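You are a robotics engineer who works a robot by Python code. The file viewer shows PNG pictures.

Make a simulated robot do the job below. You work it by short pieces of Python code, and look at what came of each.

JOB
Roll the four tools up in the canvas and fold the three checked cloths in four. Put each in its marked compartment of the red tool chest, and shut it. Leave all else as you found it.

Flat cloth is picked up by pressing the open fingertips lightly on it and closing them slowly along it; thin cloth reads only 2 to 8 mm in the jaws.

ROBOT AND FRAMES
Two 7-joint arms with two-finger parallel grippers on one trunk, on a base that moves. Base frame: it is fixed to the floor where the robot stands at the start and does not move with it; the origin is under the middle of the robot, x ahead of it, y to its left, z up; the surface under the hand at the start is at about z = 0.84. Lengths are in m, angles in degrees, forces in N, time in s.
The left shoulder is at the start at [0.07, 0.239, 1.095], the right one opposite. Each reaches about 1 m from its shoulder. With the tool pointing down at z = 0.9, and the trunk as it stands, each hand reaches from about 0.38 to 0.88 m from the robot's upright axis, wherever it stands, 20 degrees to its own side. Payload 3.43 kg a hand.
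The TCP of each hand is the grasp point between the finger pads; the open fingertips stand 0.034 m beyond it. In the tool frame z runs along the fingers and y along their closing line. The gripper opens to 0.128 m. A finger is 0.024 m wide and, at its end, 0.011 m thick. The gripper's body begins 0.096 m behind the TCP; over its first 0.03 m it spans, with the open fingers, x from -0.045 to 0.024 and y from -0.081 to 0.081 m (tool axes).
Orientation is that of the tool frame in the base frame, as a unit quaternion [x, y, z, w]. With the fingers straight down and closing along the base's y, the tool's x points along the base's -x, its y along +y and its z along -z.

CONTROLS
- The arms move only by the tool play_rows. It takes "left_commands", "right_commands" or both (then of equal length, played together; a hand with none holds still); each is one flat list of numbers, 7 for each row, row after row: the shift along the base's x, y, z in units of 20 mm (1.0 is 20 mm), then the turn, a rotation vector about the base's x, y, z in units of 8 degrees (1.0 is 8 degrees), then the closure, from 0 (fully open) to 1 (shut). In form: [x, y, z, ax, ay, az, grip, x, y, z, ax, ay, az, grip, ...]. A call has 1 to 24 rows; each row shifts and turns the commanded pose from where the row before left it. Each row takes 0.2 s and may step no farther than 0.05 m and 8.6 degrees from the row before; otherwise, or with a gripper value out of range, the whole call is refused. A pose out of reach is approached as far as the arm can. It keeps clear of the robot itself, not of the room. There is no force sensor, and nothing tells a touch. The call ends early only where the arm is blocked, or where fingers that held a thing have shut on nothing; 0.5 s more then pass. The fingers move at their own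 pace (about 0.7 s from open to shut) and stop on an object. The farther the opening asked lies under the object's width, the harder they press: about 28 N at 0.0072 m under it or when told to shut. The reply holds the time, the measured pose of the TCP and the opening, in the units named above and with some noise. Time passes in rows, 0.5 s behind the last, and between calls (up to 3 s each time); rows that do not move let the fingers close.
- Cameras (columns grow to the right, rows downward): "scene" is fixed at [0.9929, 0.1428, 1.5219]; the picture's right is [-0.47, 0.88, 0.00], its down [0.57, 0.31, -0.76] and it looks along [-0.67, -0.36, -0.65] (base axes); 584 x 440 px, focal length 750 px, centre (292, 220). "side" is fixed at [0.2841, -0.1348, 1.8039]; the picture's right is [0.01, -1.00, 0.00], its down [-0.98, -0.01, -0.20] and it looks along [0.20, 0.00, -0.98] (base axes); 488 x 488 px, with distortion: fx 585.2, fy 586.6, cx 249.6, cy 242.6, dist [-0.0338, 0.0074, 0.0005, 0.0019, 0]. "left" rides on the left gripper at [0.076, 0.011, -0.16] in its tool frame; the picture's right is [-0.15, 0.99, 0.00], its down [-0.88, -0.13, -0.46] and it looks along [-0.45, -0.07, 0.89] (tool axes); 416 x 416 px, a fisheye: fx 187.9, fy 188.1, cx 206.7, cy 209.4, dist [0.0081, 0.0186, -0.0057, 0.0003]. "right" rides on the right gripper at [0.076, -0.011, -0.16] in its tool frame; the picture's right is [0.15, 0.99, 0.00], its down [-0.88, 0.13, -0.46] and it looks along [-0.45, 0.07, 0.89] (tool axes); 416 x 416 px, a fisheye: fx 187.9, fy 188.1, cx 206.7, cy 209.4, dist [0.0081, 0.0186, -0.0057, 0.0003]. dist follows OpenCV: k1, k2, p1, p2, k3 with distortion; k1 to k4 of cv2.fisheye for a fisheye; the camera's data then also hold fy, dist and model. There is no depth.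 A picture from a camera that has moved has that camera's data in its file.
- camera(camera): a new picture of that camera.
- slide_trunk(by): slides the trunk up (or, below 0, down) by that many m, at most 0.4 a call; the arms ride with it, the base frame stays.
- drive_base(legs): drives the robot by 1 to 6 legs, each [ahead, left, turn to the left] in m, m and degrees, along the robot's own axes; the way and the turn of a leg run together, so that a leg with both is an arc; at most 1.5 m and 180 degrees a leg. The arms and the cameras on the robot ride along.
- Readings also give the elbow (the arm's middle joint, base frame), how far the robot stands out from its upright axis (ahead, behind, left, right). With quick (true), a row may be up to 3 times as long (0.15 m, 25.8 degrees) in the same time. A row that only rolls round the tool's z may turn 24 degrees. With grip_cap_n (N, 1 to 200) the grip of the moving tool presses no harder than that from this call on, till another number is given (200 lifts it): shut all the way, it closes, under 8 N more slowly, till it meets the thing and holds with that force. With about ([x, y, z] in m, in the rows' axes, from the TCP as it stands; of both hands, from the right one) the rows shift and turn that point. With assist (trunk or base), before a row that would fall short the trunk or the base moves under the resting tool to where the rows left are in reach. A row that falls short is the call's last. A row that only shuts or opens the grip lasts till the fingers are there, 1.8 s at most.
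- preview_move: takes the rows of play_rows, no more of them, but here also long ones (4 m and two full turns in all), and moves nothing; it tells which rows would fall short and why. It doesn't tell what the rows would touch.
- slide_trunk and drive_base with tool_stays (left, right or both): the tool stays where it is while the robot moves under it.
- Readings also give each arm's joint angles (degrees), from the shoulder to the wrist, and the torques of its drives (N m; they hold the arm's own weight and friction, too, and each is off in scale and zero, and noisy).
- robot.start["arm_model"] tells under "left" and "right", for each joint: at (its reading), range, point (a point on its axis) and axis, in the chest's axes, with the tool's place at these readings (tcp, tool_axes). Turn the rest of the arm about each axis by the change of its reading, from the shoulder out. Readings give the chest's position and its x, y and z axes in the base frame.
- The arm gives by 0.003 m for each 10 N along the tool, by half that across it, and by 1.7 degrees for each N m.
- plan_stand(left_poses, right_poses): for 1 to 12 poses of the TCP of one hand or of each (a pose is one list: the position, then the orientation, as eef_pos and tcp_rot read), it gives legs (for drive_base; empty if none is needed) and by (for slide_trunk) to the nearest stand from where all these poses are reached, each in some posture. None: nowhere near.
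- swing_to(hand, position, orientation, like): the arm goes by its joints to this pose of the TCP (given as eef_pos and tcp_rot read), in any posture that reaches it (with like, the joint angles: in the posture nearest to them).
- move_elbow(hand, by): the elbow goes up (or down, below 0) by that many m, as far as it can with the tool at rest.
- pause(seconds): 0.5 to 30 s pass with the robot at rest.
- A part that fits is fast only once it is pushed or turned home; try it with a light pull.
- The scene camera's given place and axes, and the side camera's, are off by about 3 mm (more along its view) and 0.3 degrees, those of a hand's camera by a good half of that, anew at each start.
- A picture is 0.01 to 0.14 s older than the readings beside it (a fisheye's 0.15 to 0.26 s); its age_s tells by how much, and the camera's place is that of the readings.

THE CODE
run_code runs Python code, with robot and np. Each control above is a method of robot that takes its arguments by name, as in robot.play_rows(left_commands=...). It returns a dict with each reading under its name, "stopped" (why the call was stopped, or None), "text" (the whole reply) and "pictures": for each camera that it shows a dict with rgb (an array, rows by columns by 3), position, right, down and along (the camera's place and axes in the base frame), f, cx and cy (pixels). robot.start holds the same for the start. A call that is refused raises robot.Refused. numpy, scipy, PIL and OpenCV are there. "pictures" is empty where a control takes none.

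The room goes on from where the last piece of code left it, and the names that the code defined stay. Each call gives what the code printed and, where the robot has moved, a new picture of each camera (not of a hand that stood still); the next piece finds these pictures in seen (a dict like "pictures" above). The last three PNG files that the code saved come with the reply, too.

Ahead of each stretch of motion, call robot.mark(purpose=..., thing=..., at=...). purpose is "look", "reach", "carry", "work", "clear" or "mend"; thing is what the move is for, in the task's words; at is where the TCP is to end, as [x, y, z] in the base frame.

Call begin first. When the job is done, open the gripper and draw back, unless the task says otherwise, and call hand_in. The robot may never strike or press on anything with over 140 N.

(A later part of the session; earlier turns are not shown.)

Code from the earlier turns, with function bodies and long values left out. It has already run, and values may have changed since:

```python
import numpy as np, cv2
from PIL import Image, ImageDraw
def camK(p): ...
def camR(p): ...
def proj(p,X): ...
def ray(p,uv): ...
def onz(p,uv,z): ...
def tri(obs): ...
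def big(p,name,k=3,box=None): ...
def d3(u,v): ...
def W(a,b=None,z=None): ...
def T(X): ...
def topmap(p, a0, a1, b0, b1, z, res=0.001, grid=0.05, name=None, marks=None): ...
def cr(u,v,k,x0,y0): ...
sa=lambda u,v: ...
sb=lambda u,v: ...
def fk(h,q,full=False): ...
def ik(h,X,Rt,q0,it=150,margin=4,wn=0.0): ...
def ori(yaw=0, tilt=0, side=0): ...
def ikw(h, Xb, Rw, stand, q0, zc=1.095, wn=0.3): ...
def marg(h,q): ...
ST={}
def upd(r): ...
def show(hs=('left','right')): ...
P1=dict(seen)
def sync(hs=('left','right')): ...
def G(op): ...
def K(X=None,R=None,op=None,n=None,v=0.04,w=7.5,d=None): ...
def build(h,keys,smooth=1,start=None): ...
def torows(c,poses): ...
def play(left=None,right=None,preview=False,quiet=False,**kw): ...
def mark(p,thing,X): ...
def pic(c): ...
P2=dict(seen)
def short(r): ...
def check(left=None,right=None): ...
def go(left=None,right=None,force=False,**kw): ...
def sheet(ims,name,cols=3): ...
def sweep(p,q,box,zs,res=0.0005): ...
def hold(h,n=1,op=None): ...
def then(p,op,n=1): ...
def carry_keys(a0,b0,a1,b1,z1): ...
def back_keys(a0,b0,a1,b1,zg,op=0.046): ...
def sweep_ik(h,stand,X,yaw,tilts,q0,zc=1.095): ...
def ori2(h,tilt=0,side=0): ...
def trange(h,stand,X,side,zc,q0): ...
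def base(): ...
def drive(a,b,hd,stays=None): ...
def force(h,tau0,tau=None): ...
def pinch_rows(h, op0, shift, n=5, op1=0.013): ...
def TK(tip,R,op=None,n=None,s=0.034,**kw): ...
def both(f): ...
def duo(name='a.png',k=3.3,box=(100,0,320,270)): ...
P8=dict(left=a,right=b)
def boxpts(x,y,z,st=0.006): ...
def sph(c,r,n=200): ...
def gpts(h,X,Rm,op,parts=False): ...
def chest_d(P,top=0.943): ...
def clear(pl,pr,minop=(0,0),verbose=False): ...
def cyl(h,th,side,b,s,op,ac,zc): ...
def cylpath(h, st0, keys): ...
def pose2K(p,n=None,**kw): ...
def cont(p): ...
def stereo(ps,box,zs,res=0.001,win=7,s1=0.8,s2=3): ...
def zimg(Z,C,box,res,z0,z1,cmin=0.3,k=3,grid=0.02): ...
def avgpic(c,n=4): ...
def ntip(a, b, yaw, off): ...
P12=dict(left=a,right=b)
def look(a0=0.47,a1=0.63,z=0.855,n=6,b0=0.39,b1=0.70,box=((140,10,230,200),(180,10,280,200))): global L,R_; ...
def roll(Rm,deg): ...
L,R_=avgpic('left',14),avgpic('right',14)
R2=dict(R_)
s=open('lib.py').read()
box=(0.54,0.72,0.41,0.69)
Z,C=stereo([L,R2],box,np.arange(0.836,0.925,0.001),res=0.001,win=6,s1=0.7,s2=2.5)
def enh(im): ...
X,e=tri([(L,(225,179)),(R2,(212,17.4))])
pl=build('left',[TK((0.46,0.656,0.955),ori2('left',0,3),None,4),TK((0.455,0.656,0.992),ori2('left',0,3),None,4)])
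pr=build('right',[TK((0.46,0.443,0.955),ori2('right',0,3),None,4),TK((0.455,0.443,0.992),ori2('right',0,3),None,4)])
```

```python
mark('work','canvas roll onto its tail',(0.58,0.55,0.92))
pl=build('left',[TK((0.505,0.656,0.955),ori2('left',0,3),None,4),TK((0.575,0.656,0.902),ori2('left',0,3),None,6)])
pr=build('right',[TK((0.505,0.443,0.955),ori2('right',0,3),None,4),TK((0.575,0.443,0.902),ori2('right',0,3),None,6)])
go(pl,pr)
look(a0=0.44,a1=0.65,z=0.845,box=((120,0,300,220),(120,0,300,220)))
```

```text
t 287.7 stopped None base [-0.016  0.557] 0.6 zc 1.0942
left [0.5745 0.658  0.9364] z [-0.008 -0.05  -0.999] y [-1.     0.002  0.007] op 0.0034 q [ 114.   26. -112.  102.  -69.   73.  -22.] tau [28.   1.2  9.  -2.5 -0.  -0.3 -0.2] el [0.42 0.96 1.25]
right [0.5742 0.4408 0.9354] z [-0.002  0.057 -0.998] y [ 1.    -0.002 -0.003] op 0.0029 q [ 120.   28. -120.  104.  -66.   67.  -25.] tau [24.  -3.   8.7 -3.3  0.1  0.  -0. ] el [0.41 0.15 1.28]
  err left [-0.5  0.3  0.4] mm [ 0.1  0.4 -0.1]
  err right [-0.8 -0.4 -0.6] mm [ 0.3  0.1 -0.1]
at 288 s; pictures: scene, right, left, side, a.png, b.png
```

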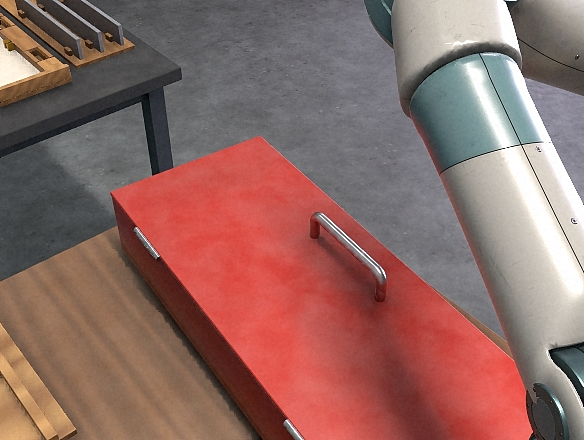

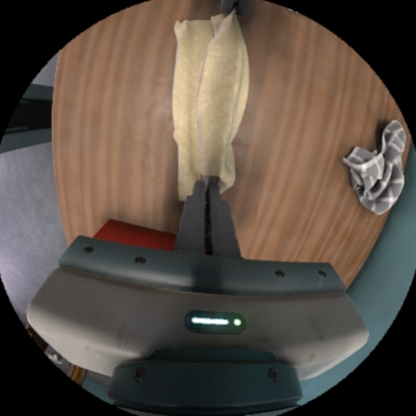

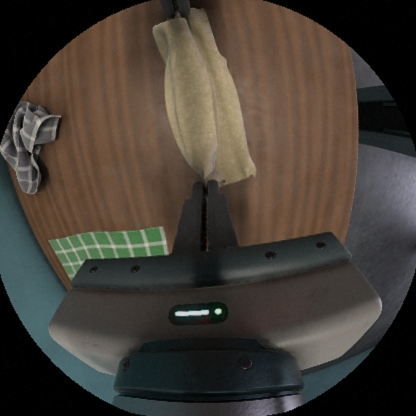

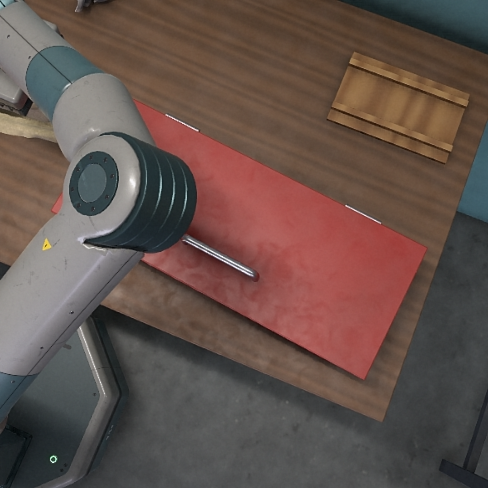

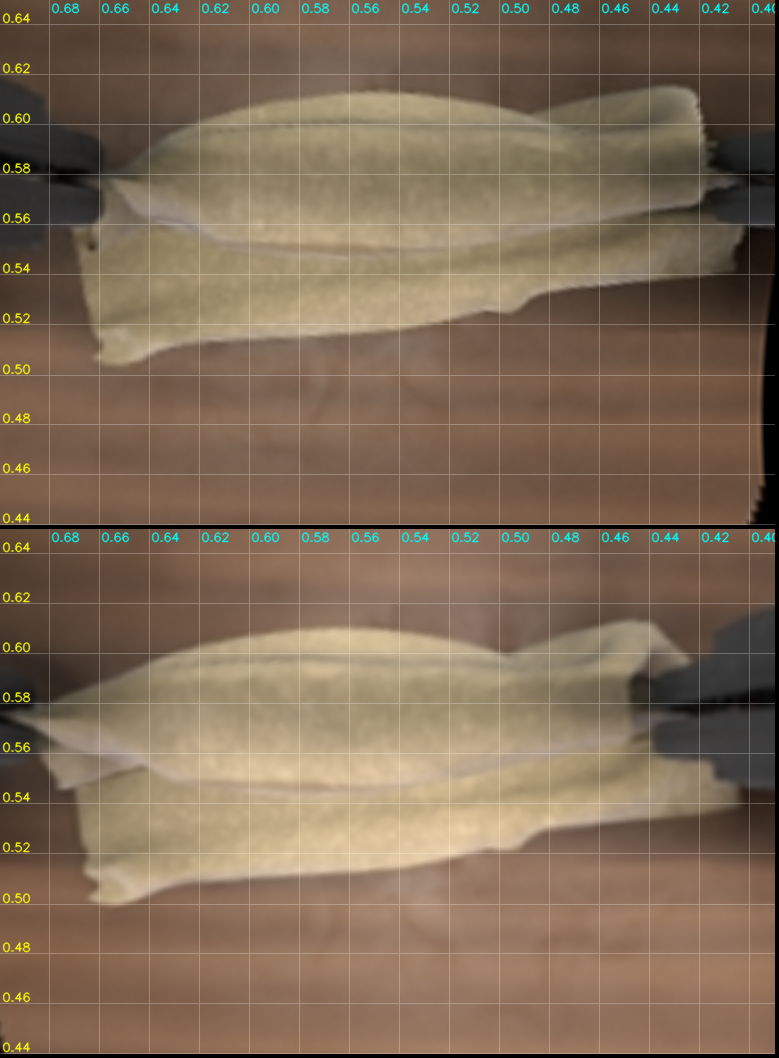

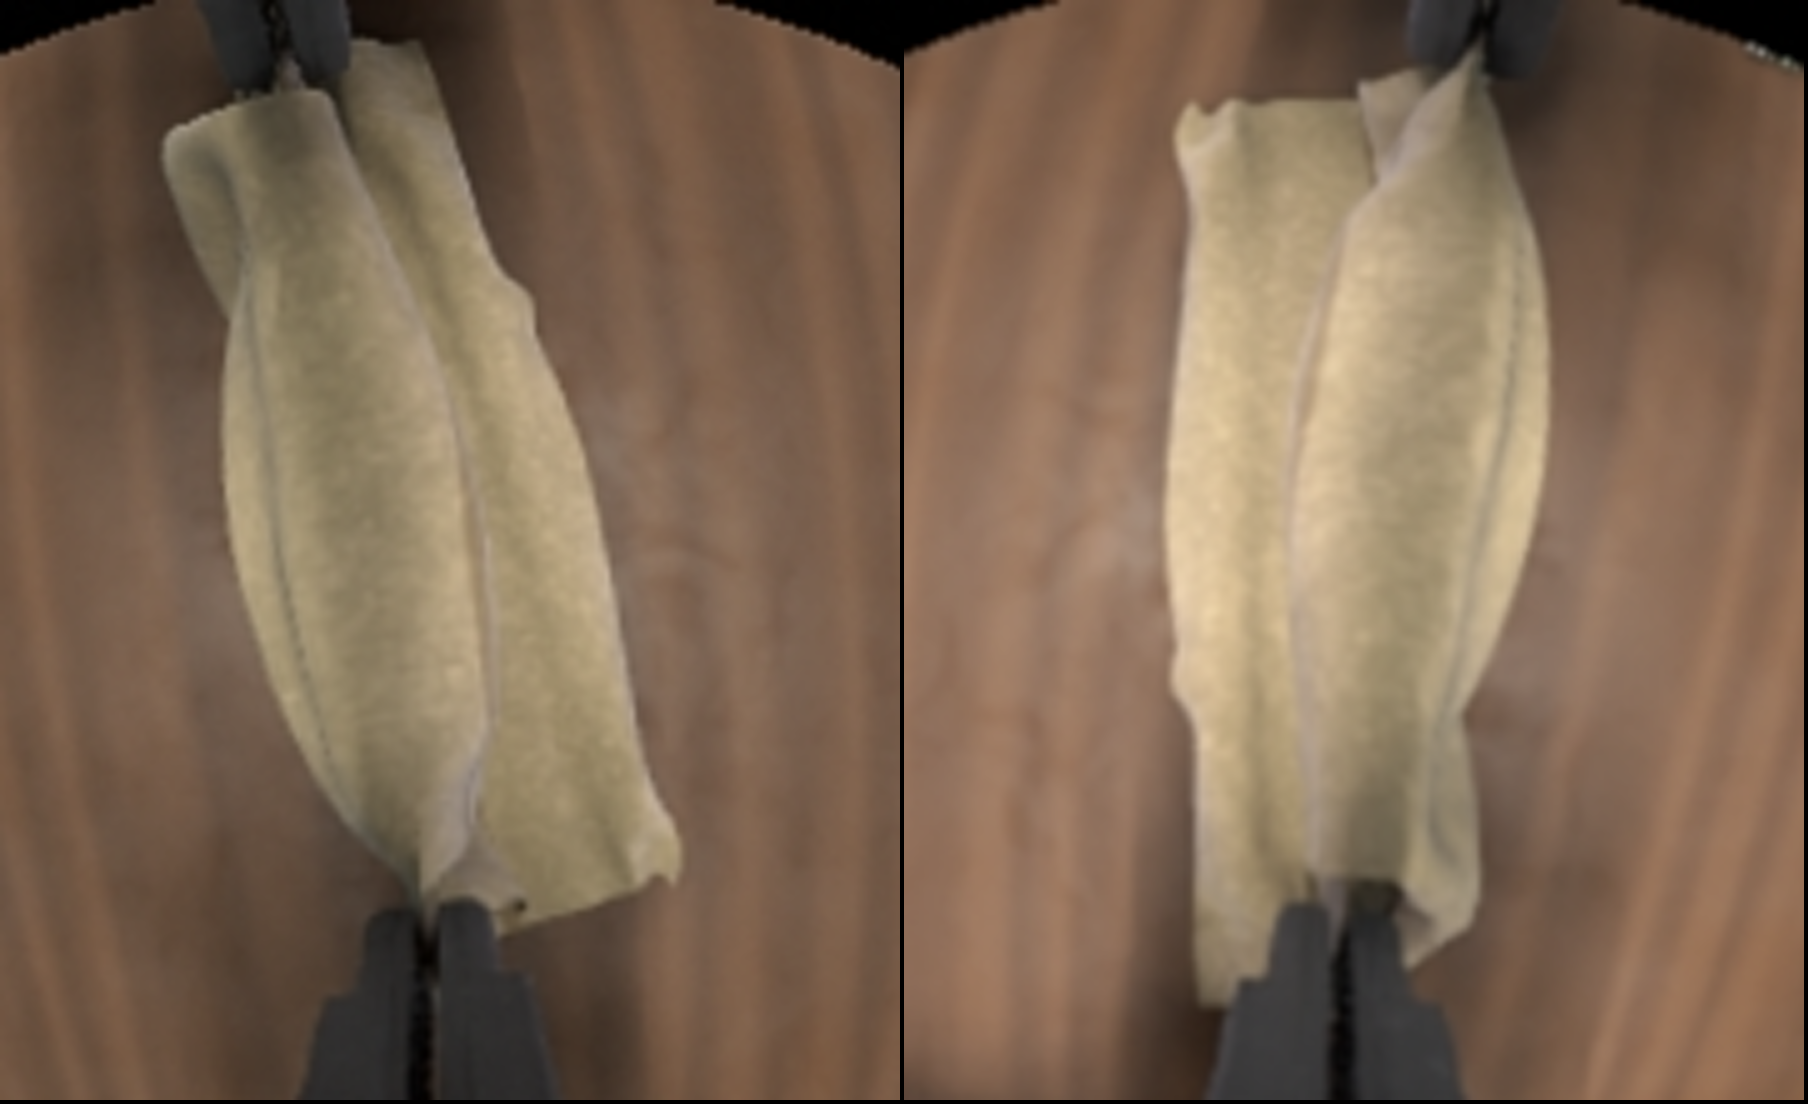

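```python
mark('work','canvas roll onto its tail',(0.65,0.55,0.935))
pl=build('left',[TK((0.648,0.656,0.904),ori2('left',0,3),None,6)])
pr=build('right',[TK((0.648,0.443,0.904),ori2('right',0,3),None,6)])
go(pl,pr)
look(a0=0.51,a1=0.72,z=0.845,box=((120,0,300,220),(120,0,300,220)))
```

```text
t 289.8 stopped None base [-0.016  0.557] 0.6 zc 1.0946
left [0.6475 0.6577 0.9384] z [-0.008 -0.05  -0.999] y [-1.     0.002  0.007] op 0.0034 q [ 111.   22. -111.   86.  -68.   77.  -33.] tau [30.8  0.2  9.3 -2.5 -0.3 -0.1 -0.1] el [0.44 0.93 1.23]
right [0.6467 0.4405 0.9374] z [ 0.     0.058 -0.998] y [ 1.    -0.002  0.   ] op 0.0029 q [ 116.   24. -119.   88.  -63.   71.  -35.] tau [27.4 -1.9  8.2 -3.   0.1  0.1  0. ] el [0.43 0.17 1.26]
  err left [-0.5 -0.   0.4] mm [ 0.1  0.4 -0.1]
  err right [-1.3 -0.7 -0.6] mm [ 0.3 -0.  -0.1]
at 290 s; pictures: scene, right, left, side, a.png, b.png
```

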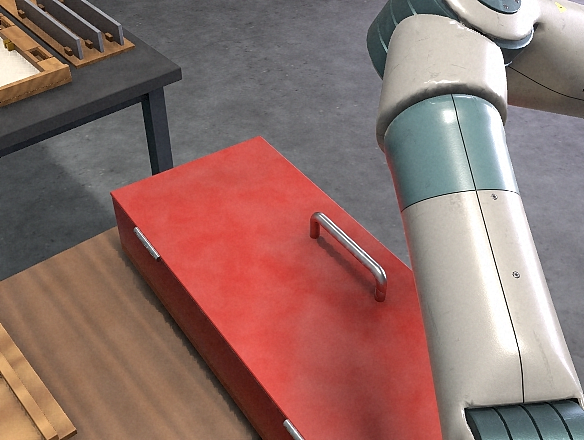

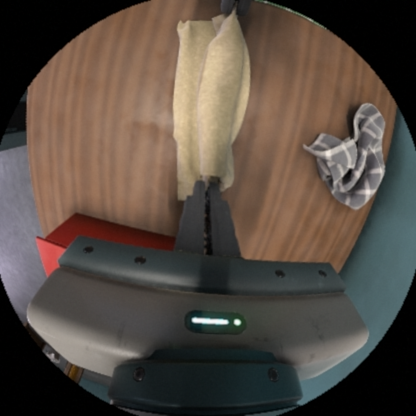

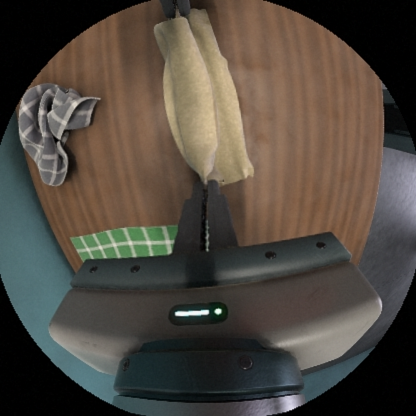

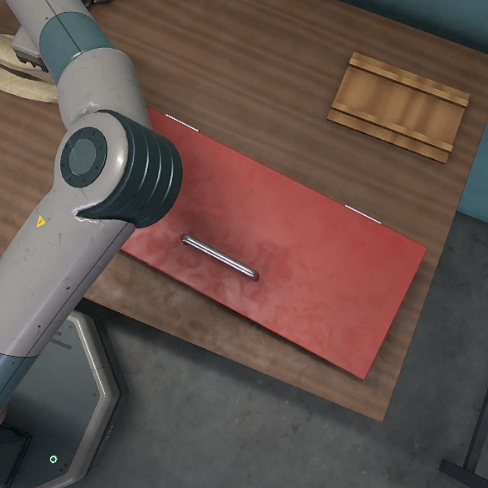

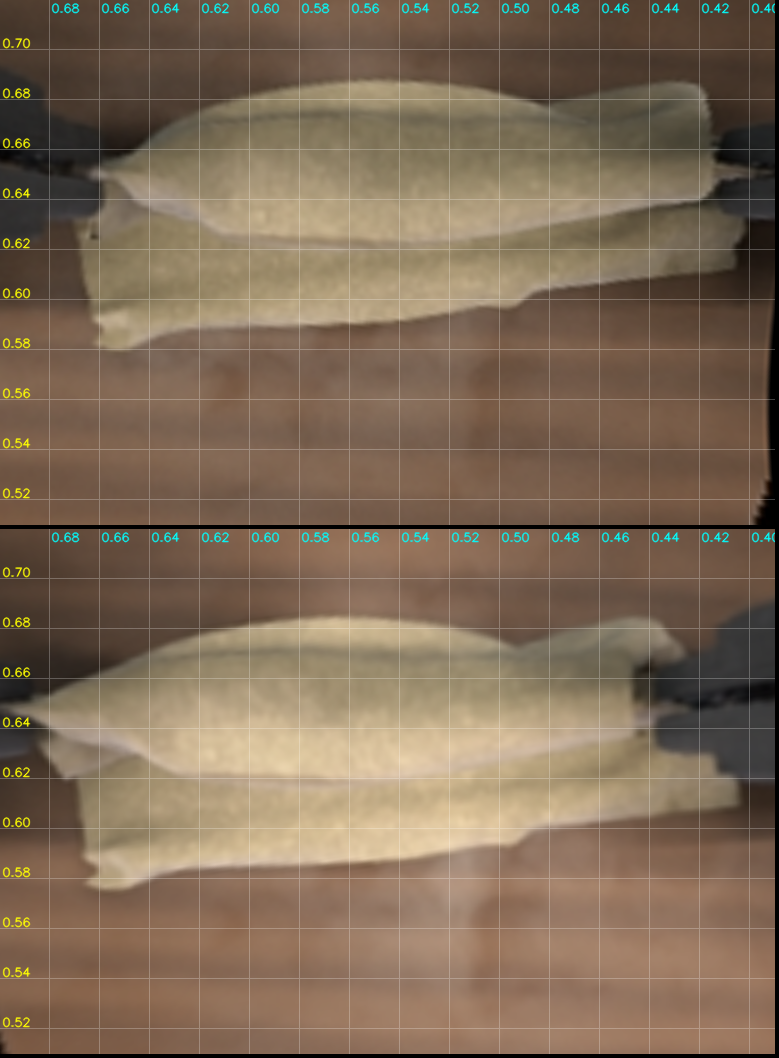

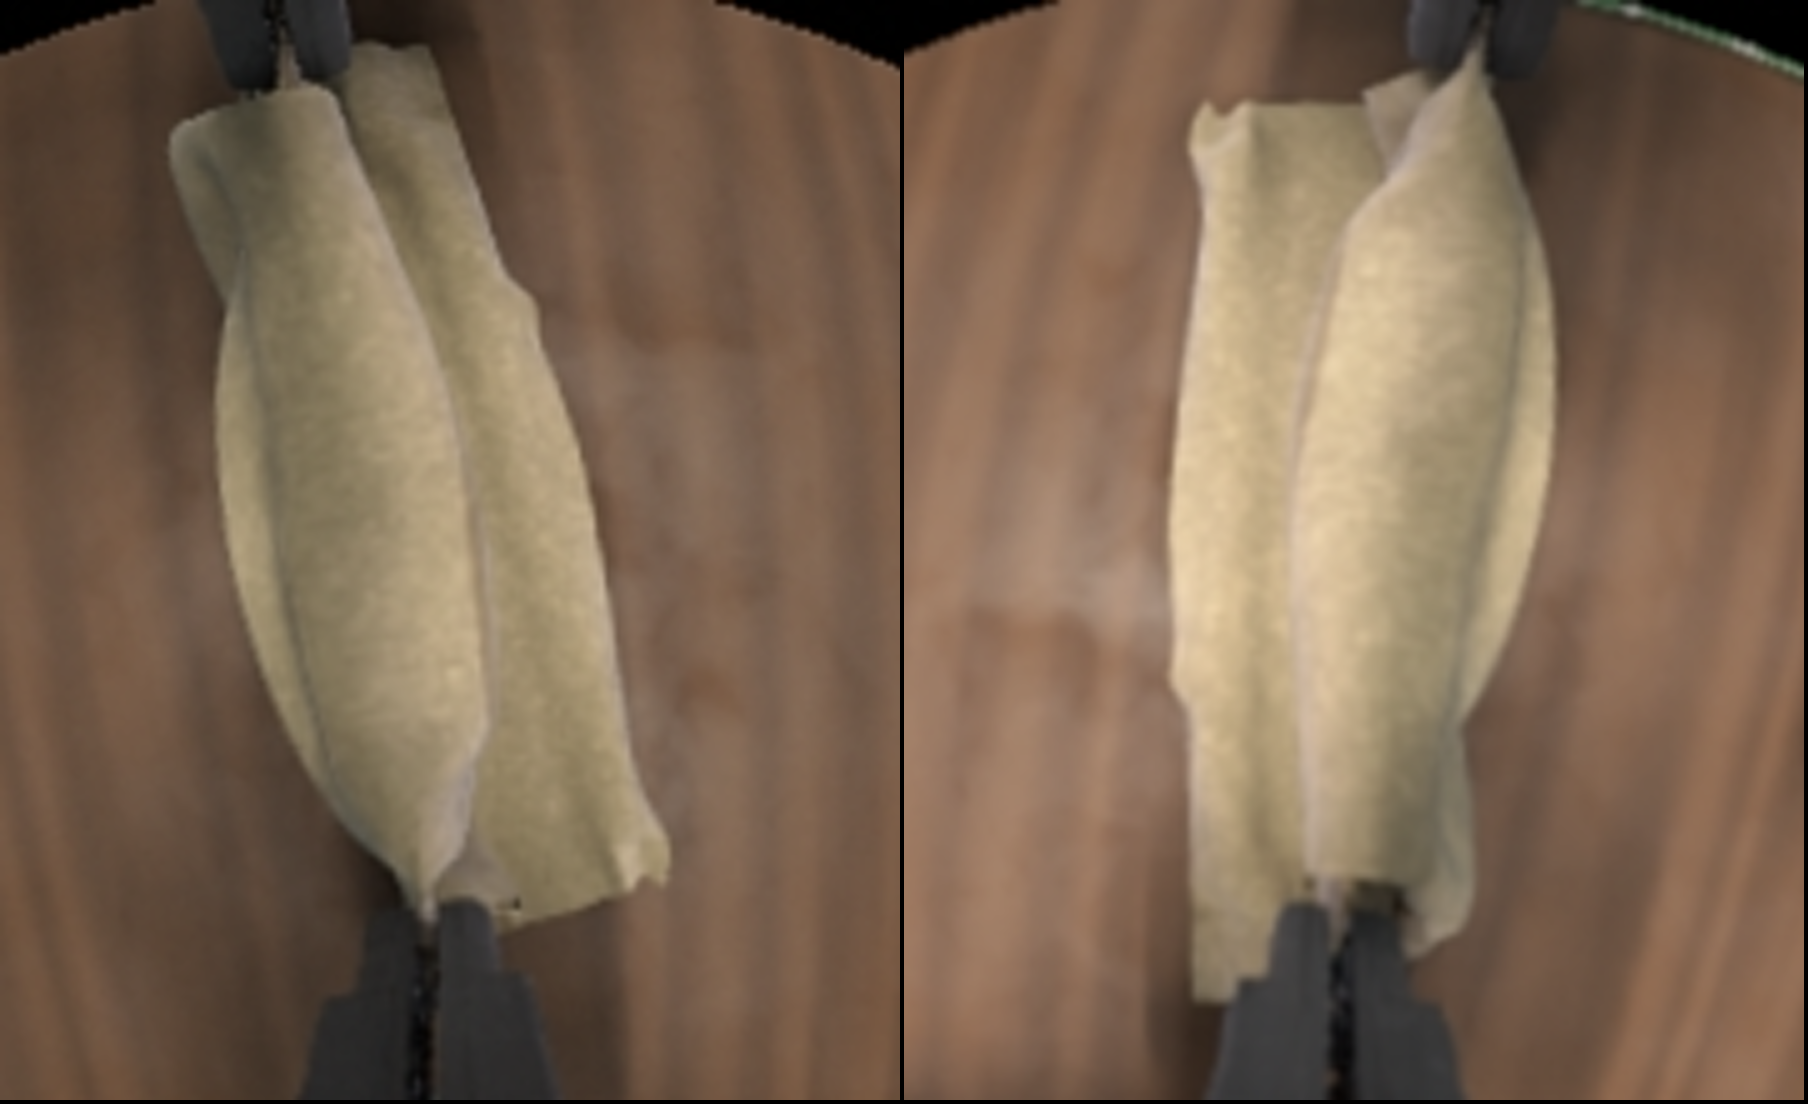

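```python
mark('work','canvas roll over the end of its tail',(0.605,0.55,0.89))
def pth(h,b): return build(h,[TK((0.650,b,0.886),ori2(h,4,3),None,3),TK((0.632,b,0.872),ori2(h,14,3),None,3),TK((0.610,b,0.860),ori2(h,24,3),None,3)])
pl=pth('left',0.656); pr=pth('right',0.443)
clear(pl,pr)
go(pl,pr)
look(a0=0.53,a1=0.72,z=0.85,box=((120,0,300,220),(120,0,300,220)))
```

```text
rows 10 min mm [finger-finger, body, ltip, rtip, lbody, rbody, chest] [189.  15.  15.  15. 107. 107.  55.] at [0 1 9 9 9 9 9]
t 293.0 stopped None base [-0.016  0.557] 0.6 zc 1.0947
left [0.596  0.6573 0.8923] z [ 0.405 -0.052 -0.913] y [-0.914  0.001 -0.406] op 0.0034 q [ 115.   27. -120.  118. -104.   60.    4.] tau [24.8  0.6  8.2 -2.2 -0.4 -0.2 -0.1] el [0.42 0.97 1.25]
right [0.5955 0.441  0.8915] z [ 0.402  0.056 -0.914] y [ 0.915 -0.004  0.403] op 0.0029 q [ 119.   28. -126.  119. -104.   56.    4.] tau [22.7 -2.8  8.1 -2.2 -0.1  0.1 -0. ] el [0.41 0.14 1.27]
  err left [-0.2 -0.5  1.3] mm [ 0.   0.1 -0. ]
  err right [-0.7 -0.2  0.5] mm [ 0.3  0.3 -0.2]
at 293 s; pictures: scene, right, left, side, a.png, b.png
```

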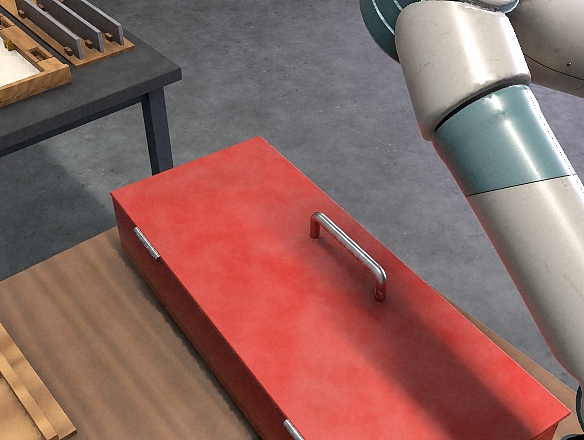

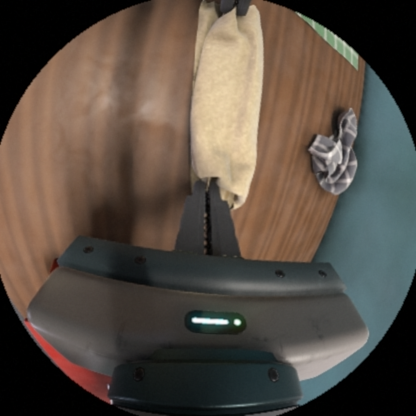

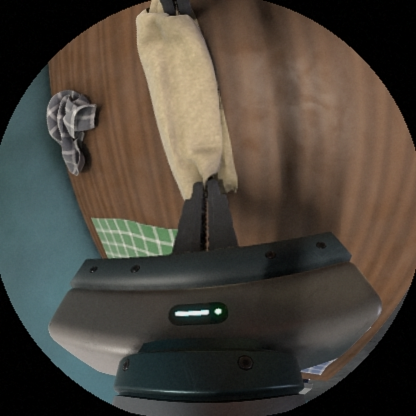

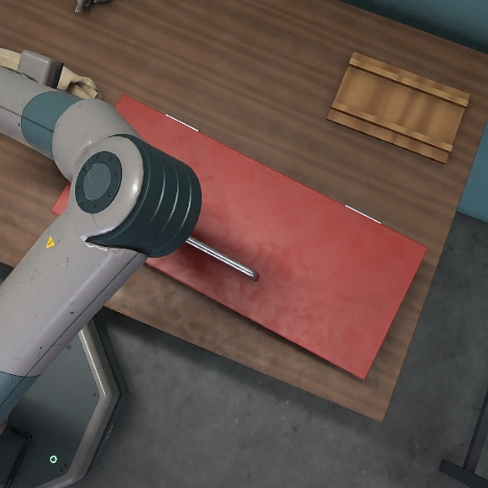

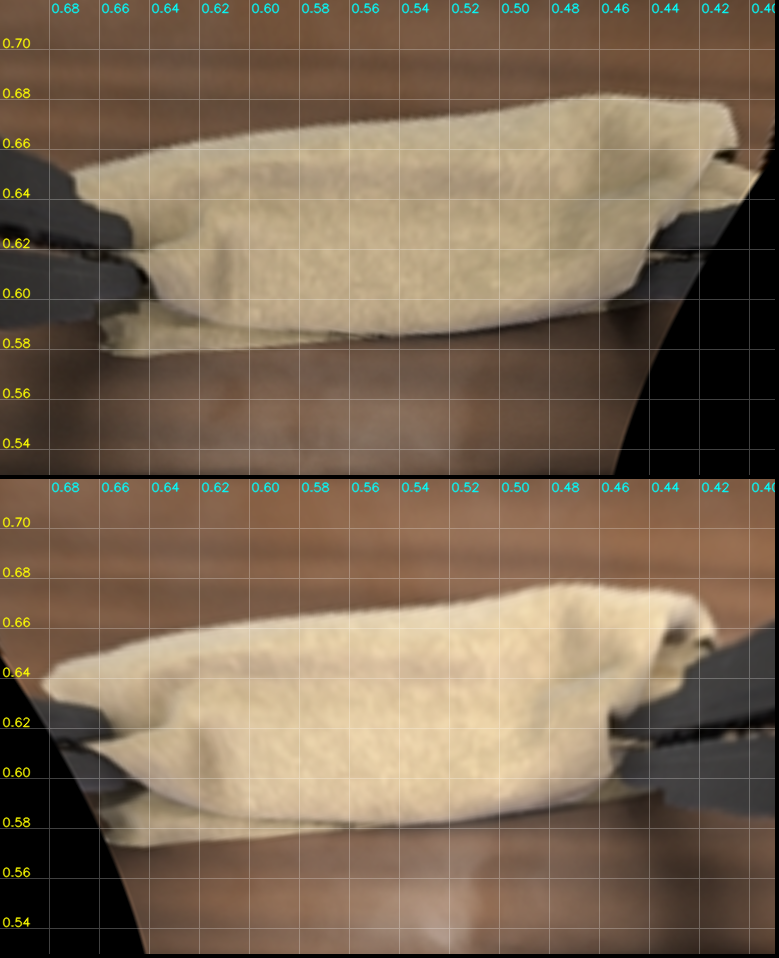

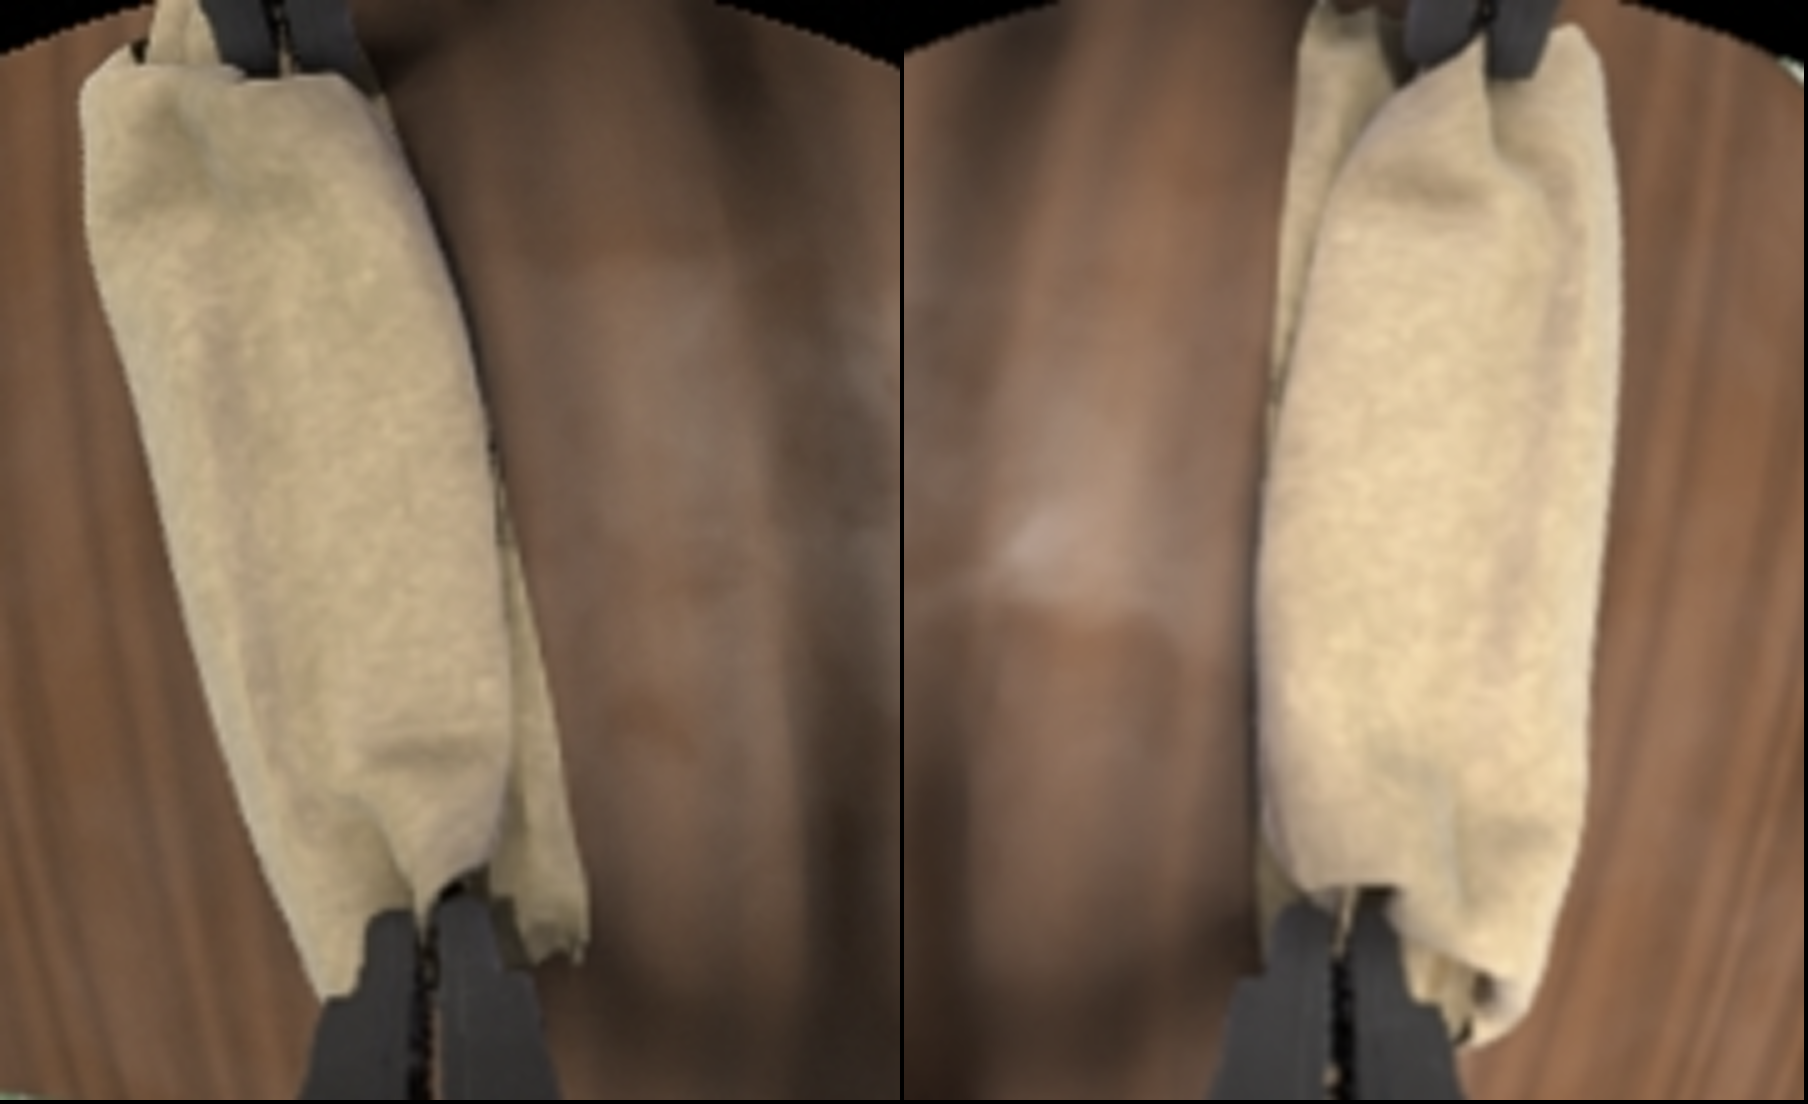

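```python
mark('clear','canvas roll',(0.56,0.55,1.04))
def pth(h,b,b2):
    p=build(h,[K(op=0.026,n=3)],smooth=0)
    return p+build(h,[TK((0.598,b,0.888),ori2(h,20,3),0.03,3),TK((0.56,b2,1.0),ori2(h,0,2),0.036,4)],start=cont(p))
pl=pth('left',0.660,0.675); pr=pth('right',0.438,0.42)
clear(pl,pr)
go(pl,pr)
look(a0=0.53,a1=0.72,z=0.855,box=((120,30,260,220),(170,30,310,220)))
```

```text
rows 11 min mm [finger-finger, body, ltip, rtip, lbody, rbody, chest] [189.  15.  10.  10. 107. 107.  55.] at [0 0 2 2 0 0 0]
t 301.1 stopped None base [-0.016  0.557] 0.6 zc 1.0947
left [0.56   0.6761 1.0345] z [-0.002 -0.035 -0.999] y [-1.     0.003  0.002] op 0.0359 q [ 123.   28. -110.  101.  -61.   81.  -25.] tau [26.4 -0.6  8.8 -4.6  0.1 -0.1 -0.1] el [0.39 0.98 1.3 ]
right [0.5589 0.4182 1.0342] z [-0.001  0.042 -0.999] y [ 1.    -0.002 -0.001] op 0.0348 q [ 128.   31. -116.  103.  -59.   78.  -28.] tau [22.8 -4.1  8.2 -3.8  0.2  0.2  0. ] el [0.37 0.13 1.32]
  err left [ 0.  -0.1  0.5] mm [-0.   0.1 -0.2]
  err right [-1.1 -0.6  0.2] mm [ 0.4  0.1 -0.1]
at 301 s; pictures: scene, right, left, side, a.png, b.png
```

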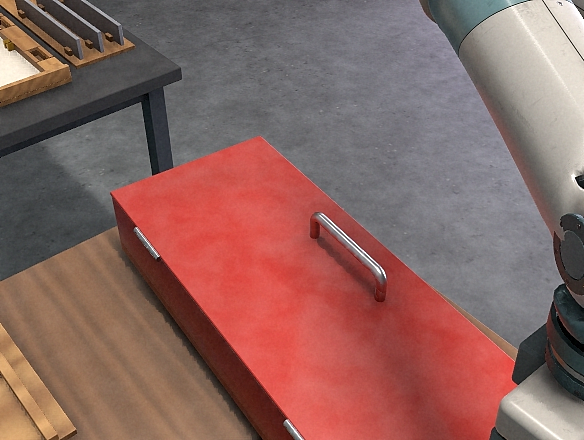

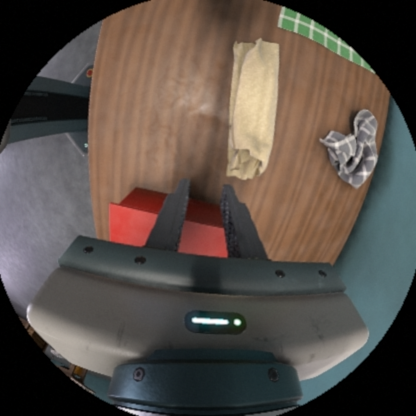

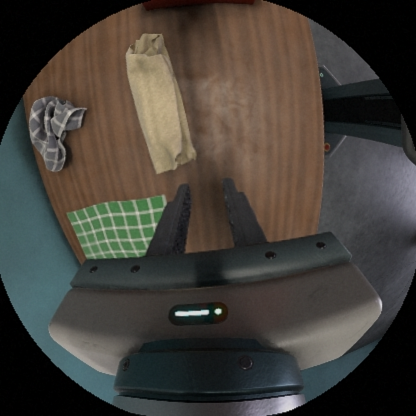

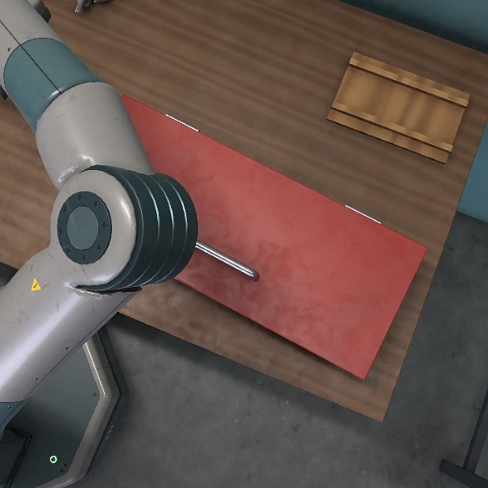

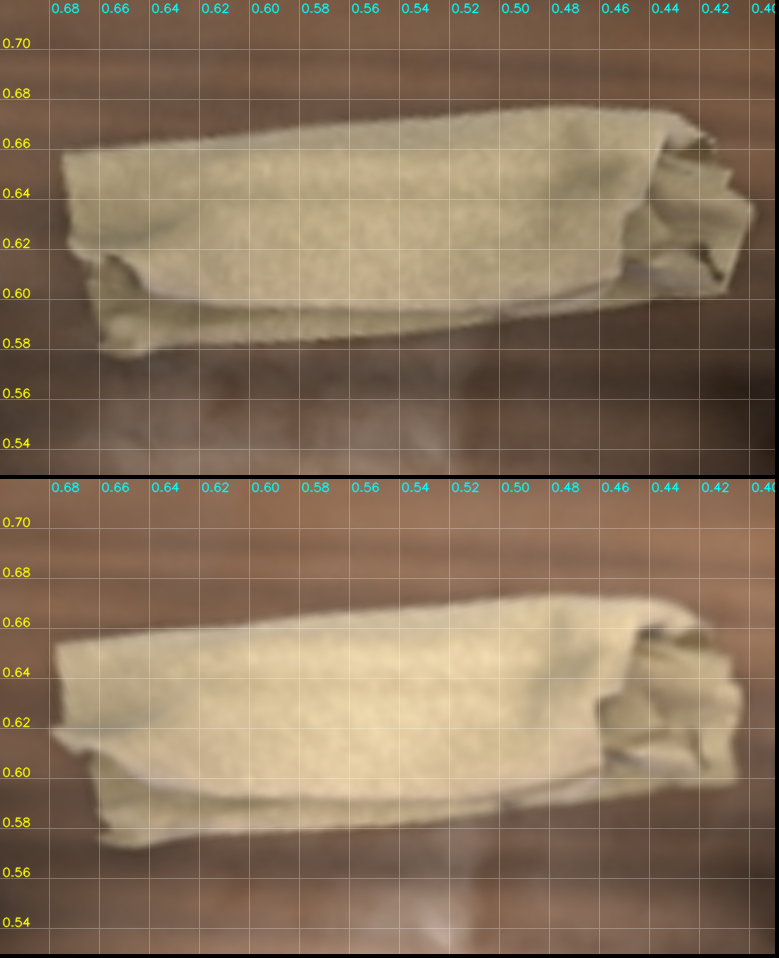

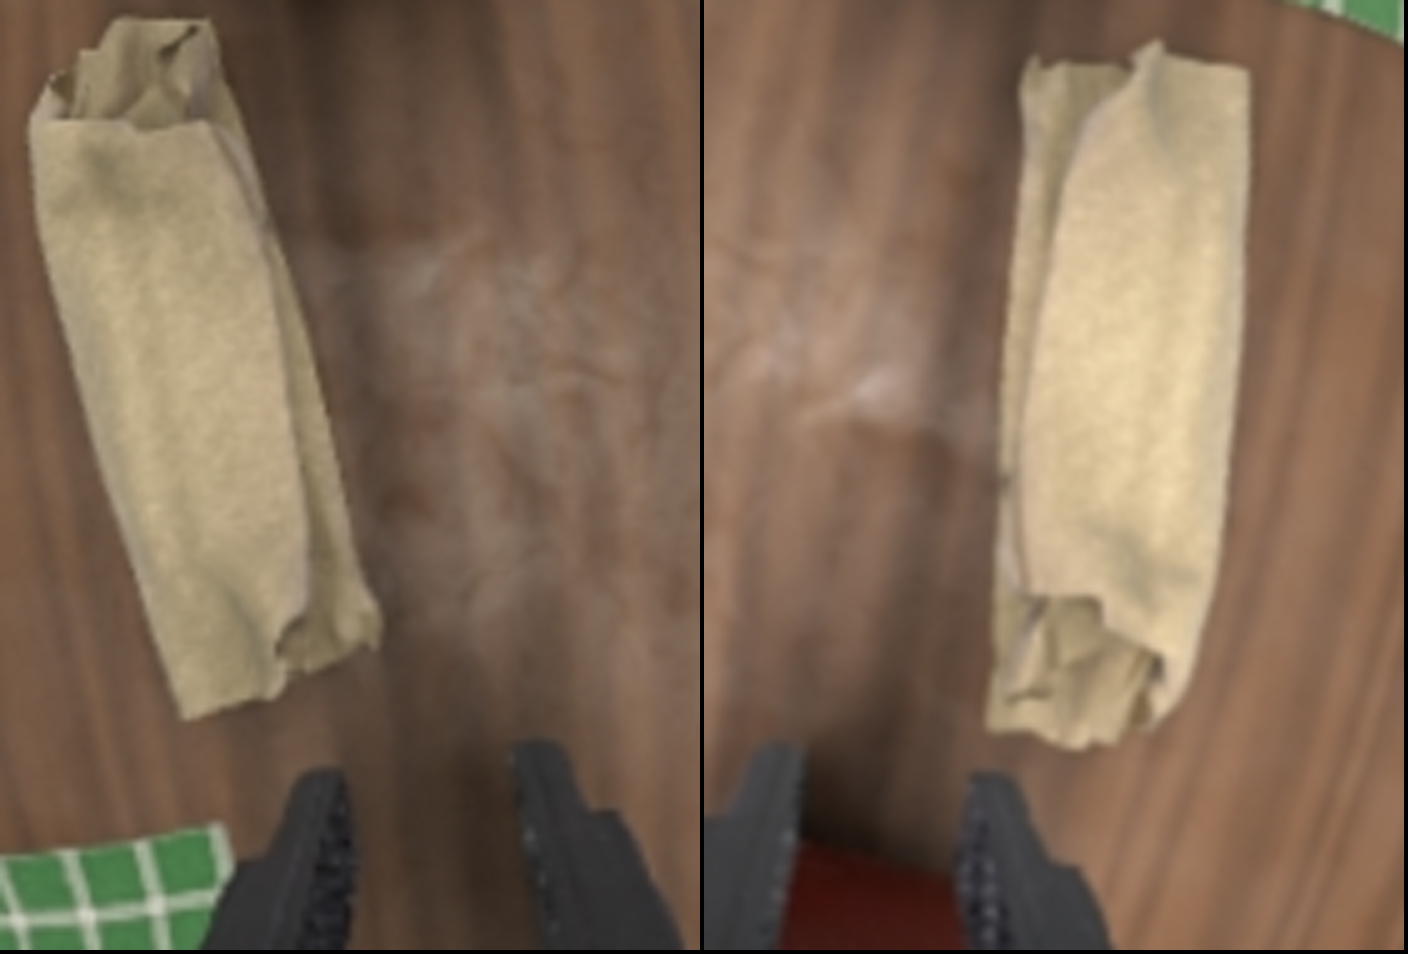

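```python
P22=(L,R_)
print([k for k in ST['r'].keys()])
print({k:v for k,v in ST['r'].items() if 'stand' in k or 'out' in k})
names=[n for n in globals() if n[0]=='P' and n[1:].isdigit()]
for n in sorted(names,key=lambda x:int(x[1:])):
    v=globals()[n]
    if isinstance(v,dict) and 'rgb' not in v: print(n,{c:(T(p['position']).round(2).tolist(),T(p['along']).round(2).tolist()) for c,p in v.items() if c in('left','right')})
    elif isinstance(v,dict): print(n,'single',T(v['position']).round(2),T(v['along']).round(2))
    else: print(n,type(v))
```

```text
['stopped', 'text', 'time_s', 'left_eef_pos', 'left_tcp_rot', 'left_opening', 'left_joint angles', 'left_joint torques', 'left_elbow', 'right_eef_pos', 'right_tcp_rot', 'right_opening', 'right_joint angles', 'right_joint torques', 'right_elbow', "left joints allow a turn about the tool's z of", "right joints allow a turn about the tool's z of", 'trunk travel left (down, up)', 'robot x, y, heading', 'stands out', 'chest position', 'chest axes', 'pictures']
{"left joints allow a turn about the tool's z of": [150.0, -220.0], "right joints allow a turn about the tool's z of": [220.0, -150.0], 'stands out': [0.64, 0.3, 0.49, 0.52]}
P0 {'right': ([0.52, -0.18, 1.31], [0.39, 0.23, -0.89]), 'left': ([0.48, 0.33, 1.25], [0.44, 0.11, -0.89])}
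P1 {'right': ([0.55, 0.02, 1.31], [0.39, 0.23, -0.89]), 'left': ([0.51, 0.52, 1.25], [0.44, 0.11, -0.89])}
P2 {'right': ([0.73, -0.01, 1.15], [0.45, 0.07, -0.89]), 'left': ([0.6, 0.73, 1.25], [0.39, 0.24, -0.89])}
P3 {'right': ([0.74, -0.02, 1.06], [0.45, 0.06, -0.89]), 'left': ([0.6, 0.73, 1.25], [0.39, 0.24, -0.89])}
P4 {'right': ([0.6, 0.58, 1.04], [0.07, -0.45, -0.89]), 'left': ([0.6, 0.73, 1.25], [0.39, 0.24, -0.89])}
P5 {'right': ([0.57, 0.58, 1.04], [0.07, -0.45, -0.89])}
P6 {'right': ([0.61, 0.52, 1.17], [0.06, -0.45, -0.89]), 'left': ([0.6, 0.73, 1.25], [0.39, 0.24, -0.89])}
P7 {'right': ([0.68, 0.48, 1.15], [0.06, -0.45, -0.89]), 'left': ([0.6, 0.73, 1.25], [0.38, 0.24, -0.89])}
P8 {'left': ([0.43, 0.53, 1.03], [0.5, 0.45, -0.74]), 'right': ([0.43, 0.47, 1.03], [0.51, -0.45, -0.74])}
P9 {'left': ([0.69, 0.52, 1.03], [-0.66, 0.03, -0.75]), 'right': ([0.39, 0.55, 1.04], [0.68, -0.45, -0.58])}
P10 {'left': ([0.72, 0.54, 1.07], [0.07, 0.42, -0.9]), 'right': ([0.73, 0.47, 1.07], [0.07, -0.42, -0.9])}
P11 {'left': ([0.75, 0.56, 1.07], [-0.11, 0.37, -0.92]), 'right': ([0.76, 0.46, 1.07], [-0.11, -0.37, -0.92])}
P12 {'left': ([0.44, 0.84, 1.12], [0.07, -0.26, -0.96]), 'right': ([0.36, 0.59, 1.12], [-0.03, -0.46, -0.89])}
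P20 <class 'tuple'>
P21 <class 'tuple'>
P22 <class 'tuple'>
at 301 s; pictures: none, as the robot has not moved
```

```python
sheet([cv2.resize(x['rgb'],None,fx=1.8,fy=1.8,interpolation=cv2.INTER_CUBIC) for x in (P2['left'],P1['left'],P12['left'],P8['left'])],'a.png',2)
topmap(P2['left'],0.2,1.1,0.3,1.6,0.84,0.0012,0.1,name='b.png');
```

```text
at 301 s; pictures: a.png, b.png
```

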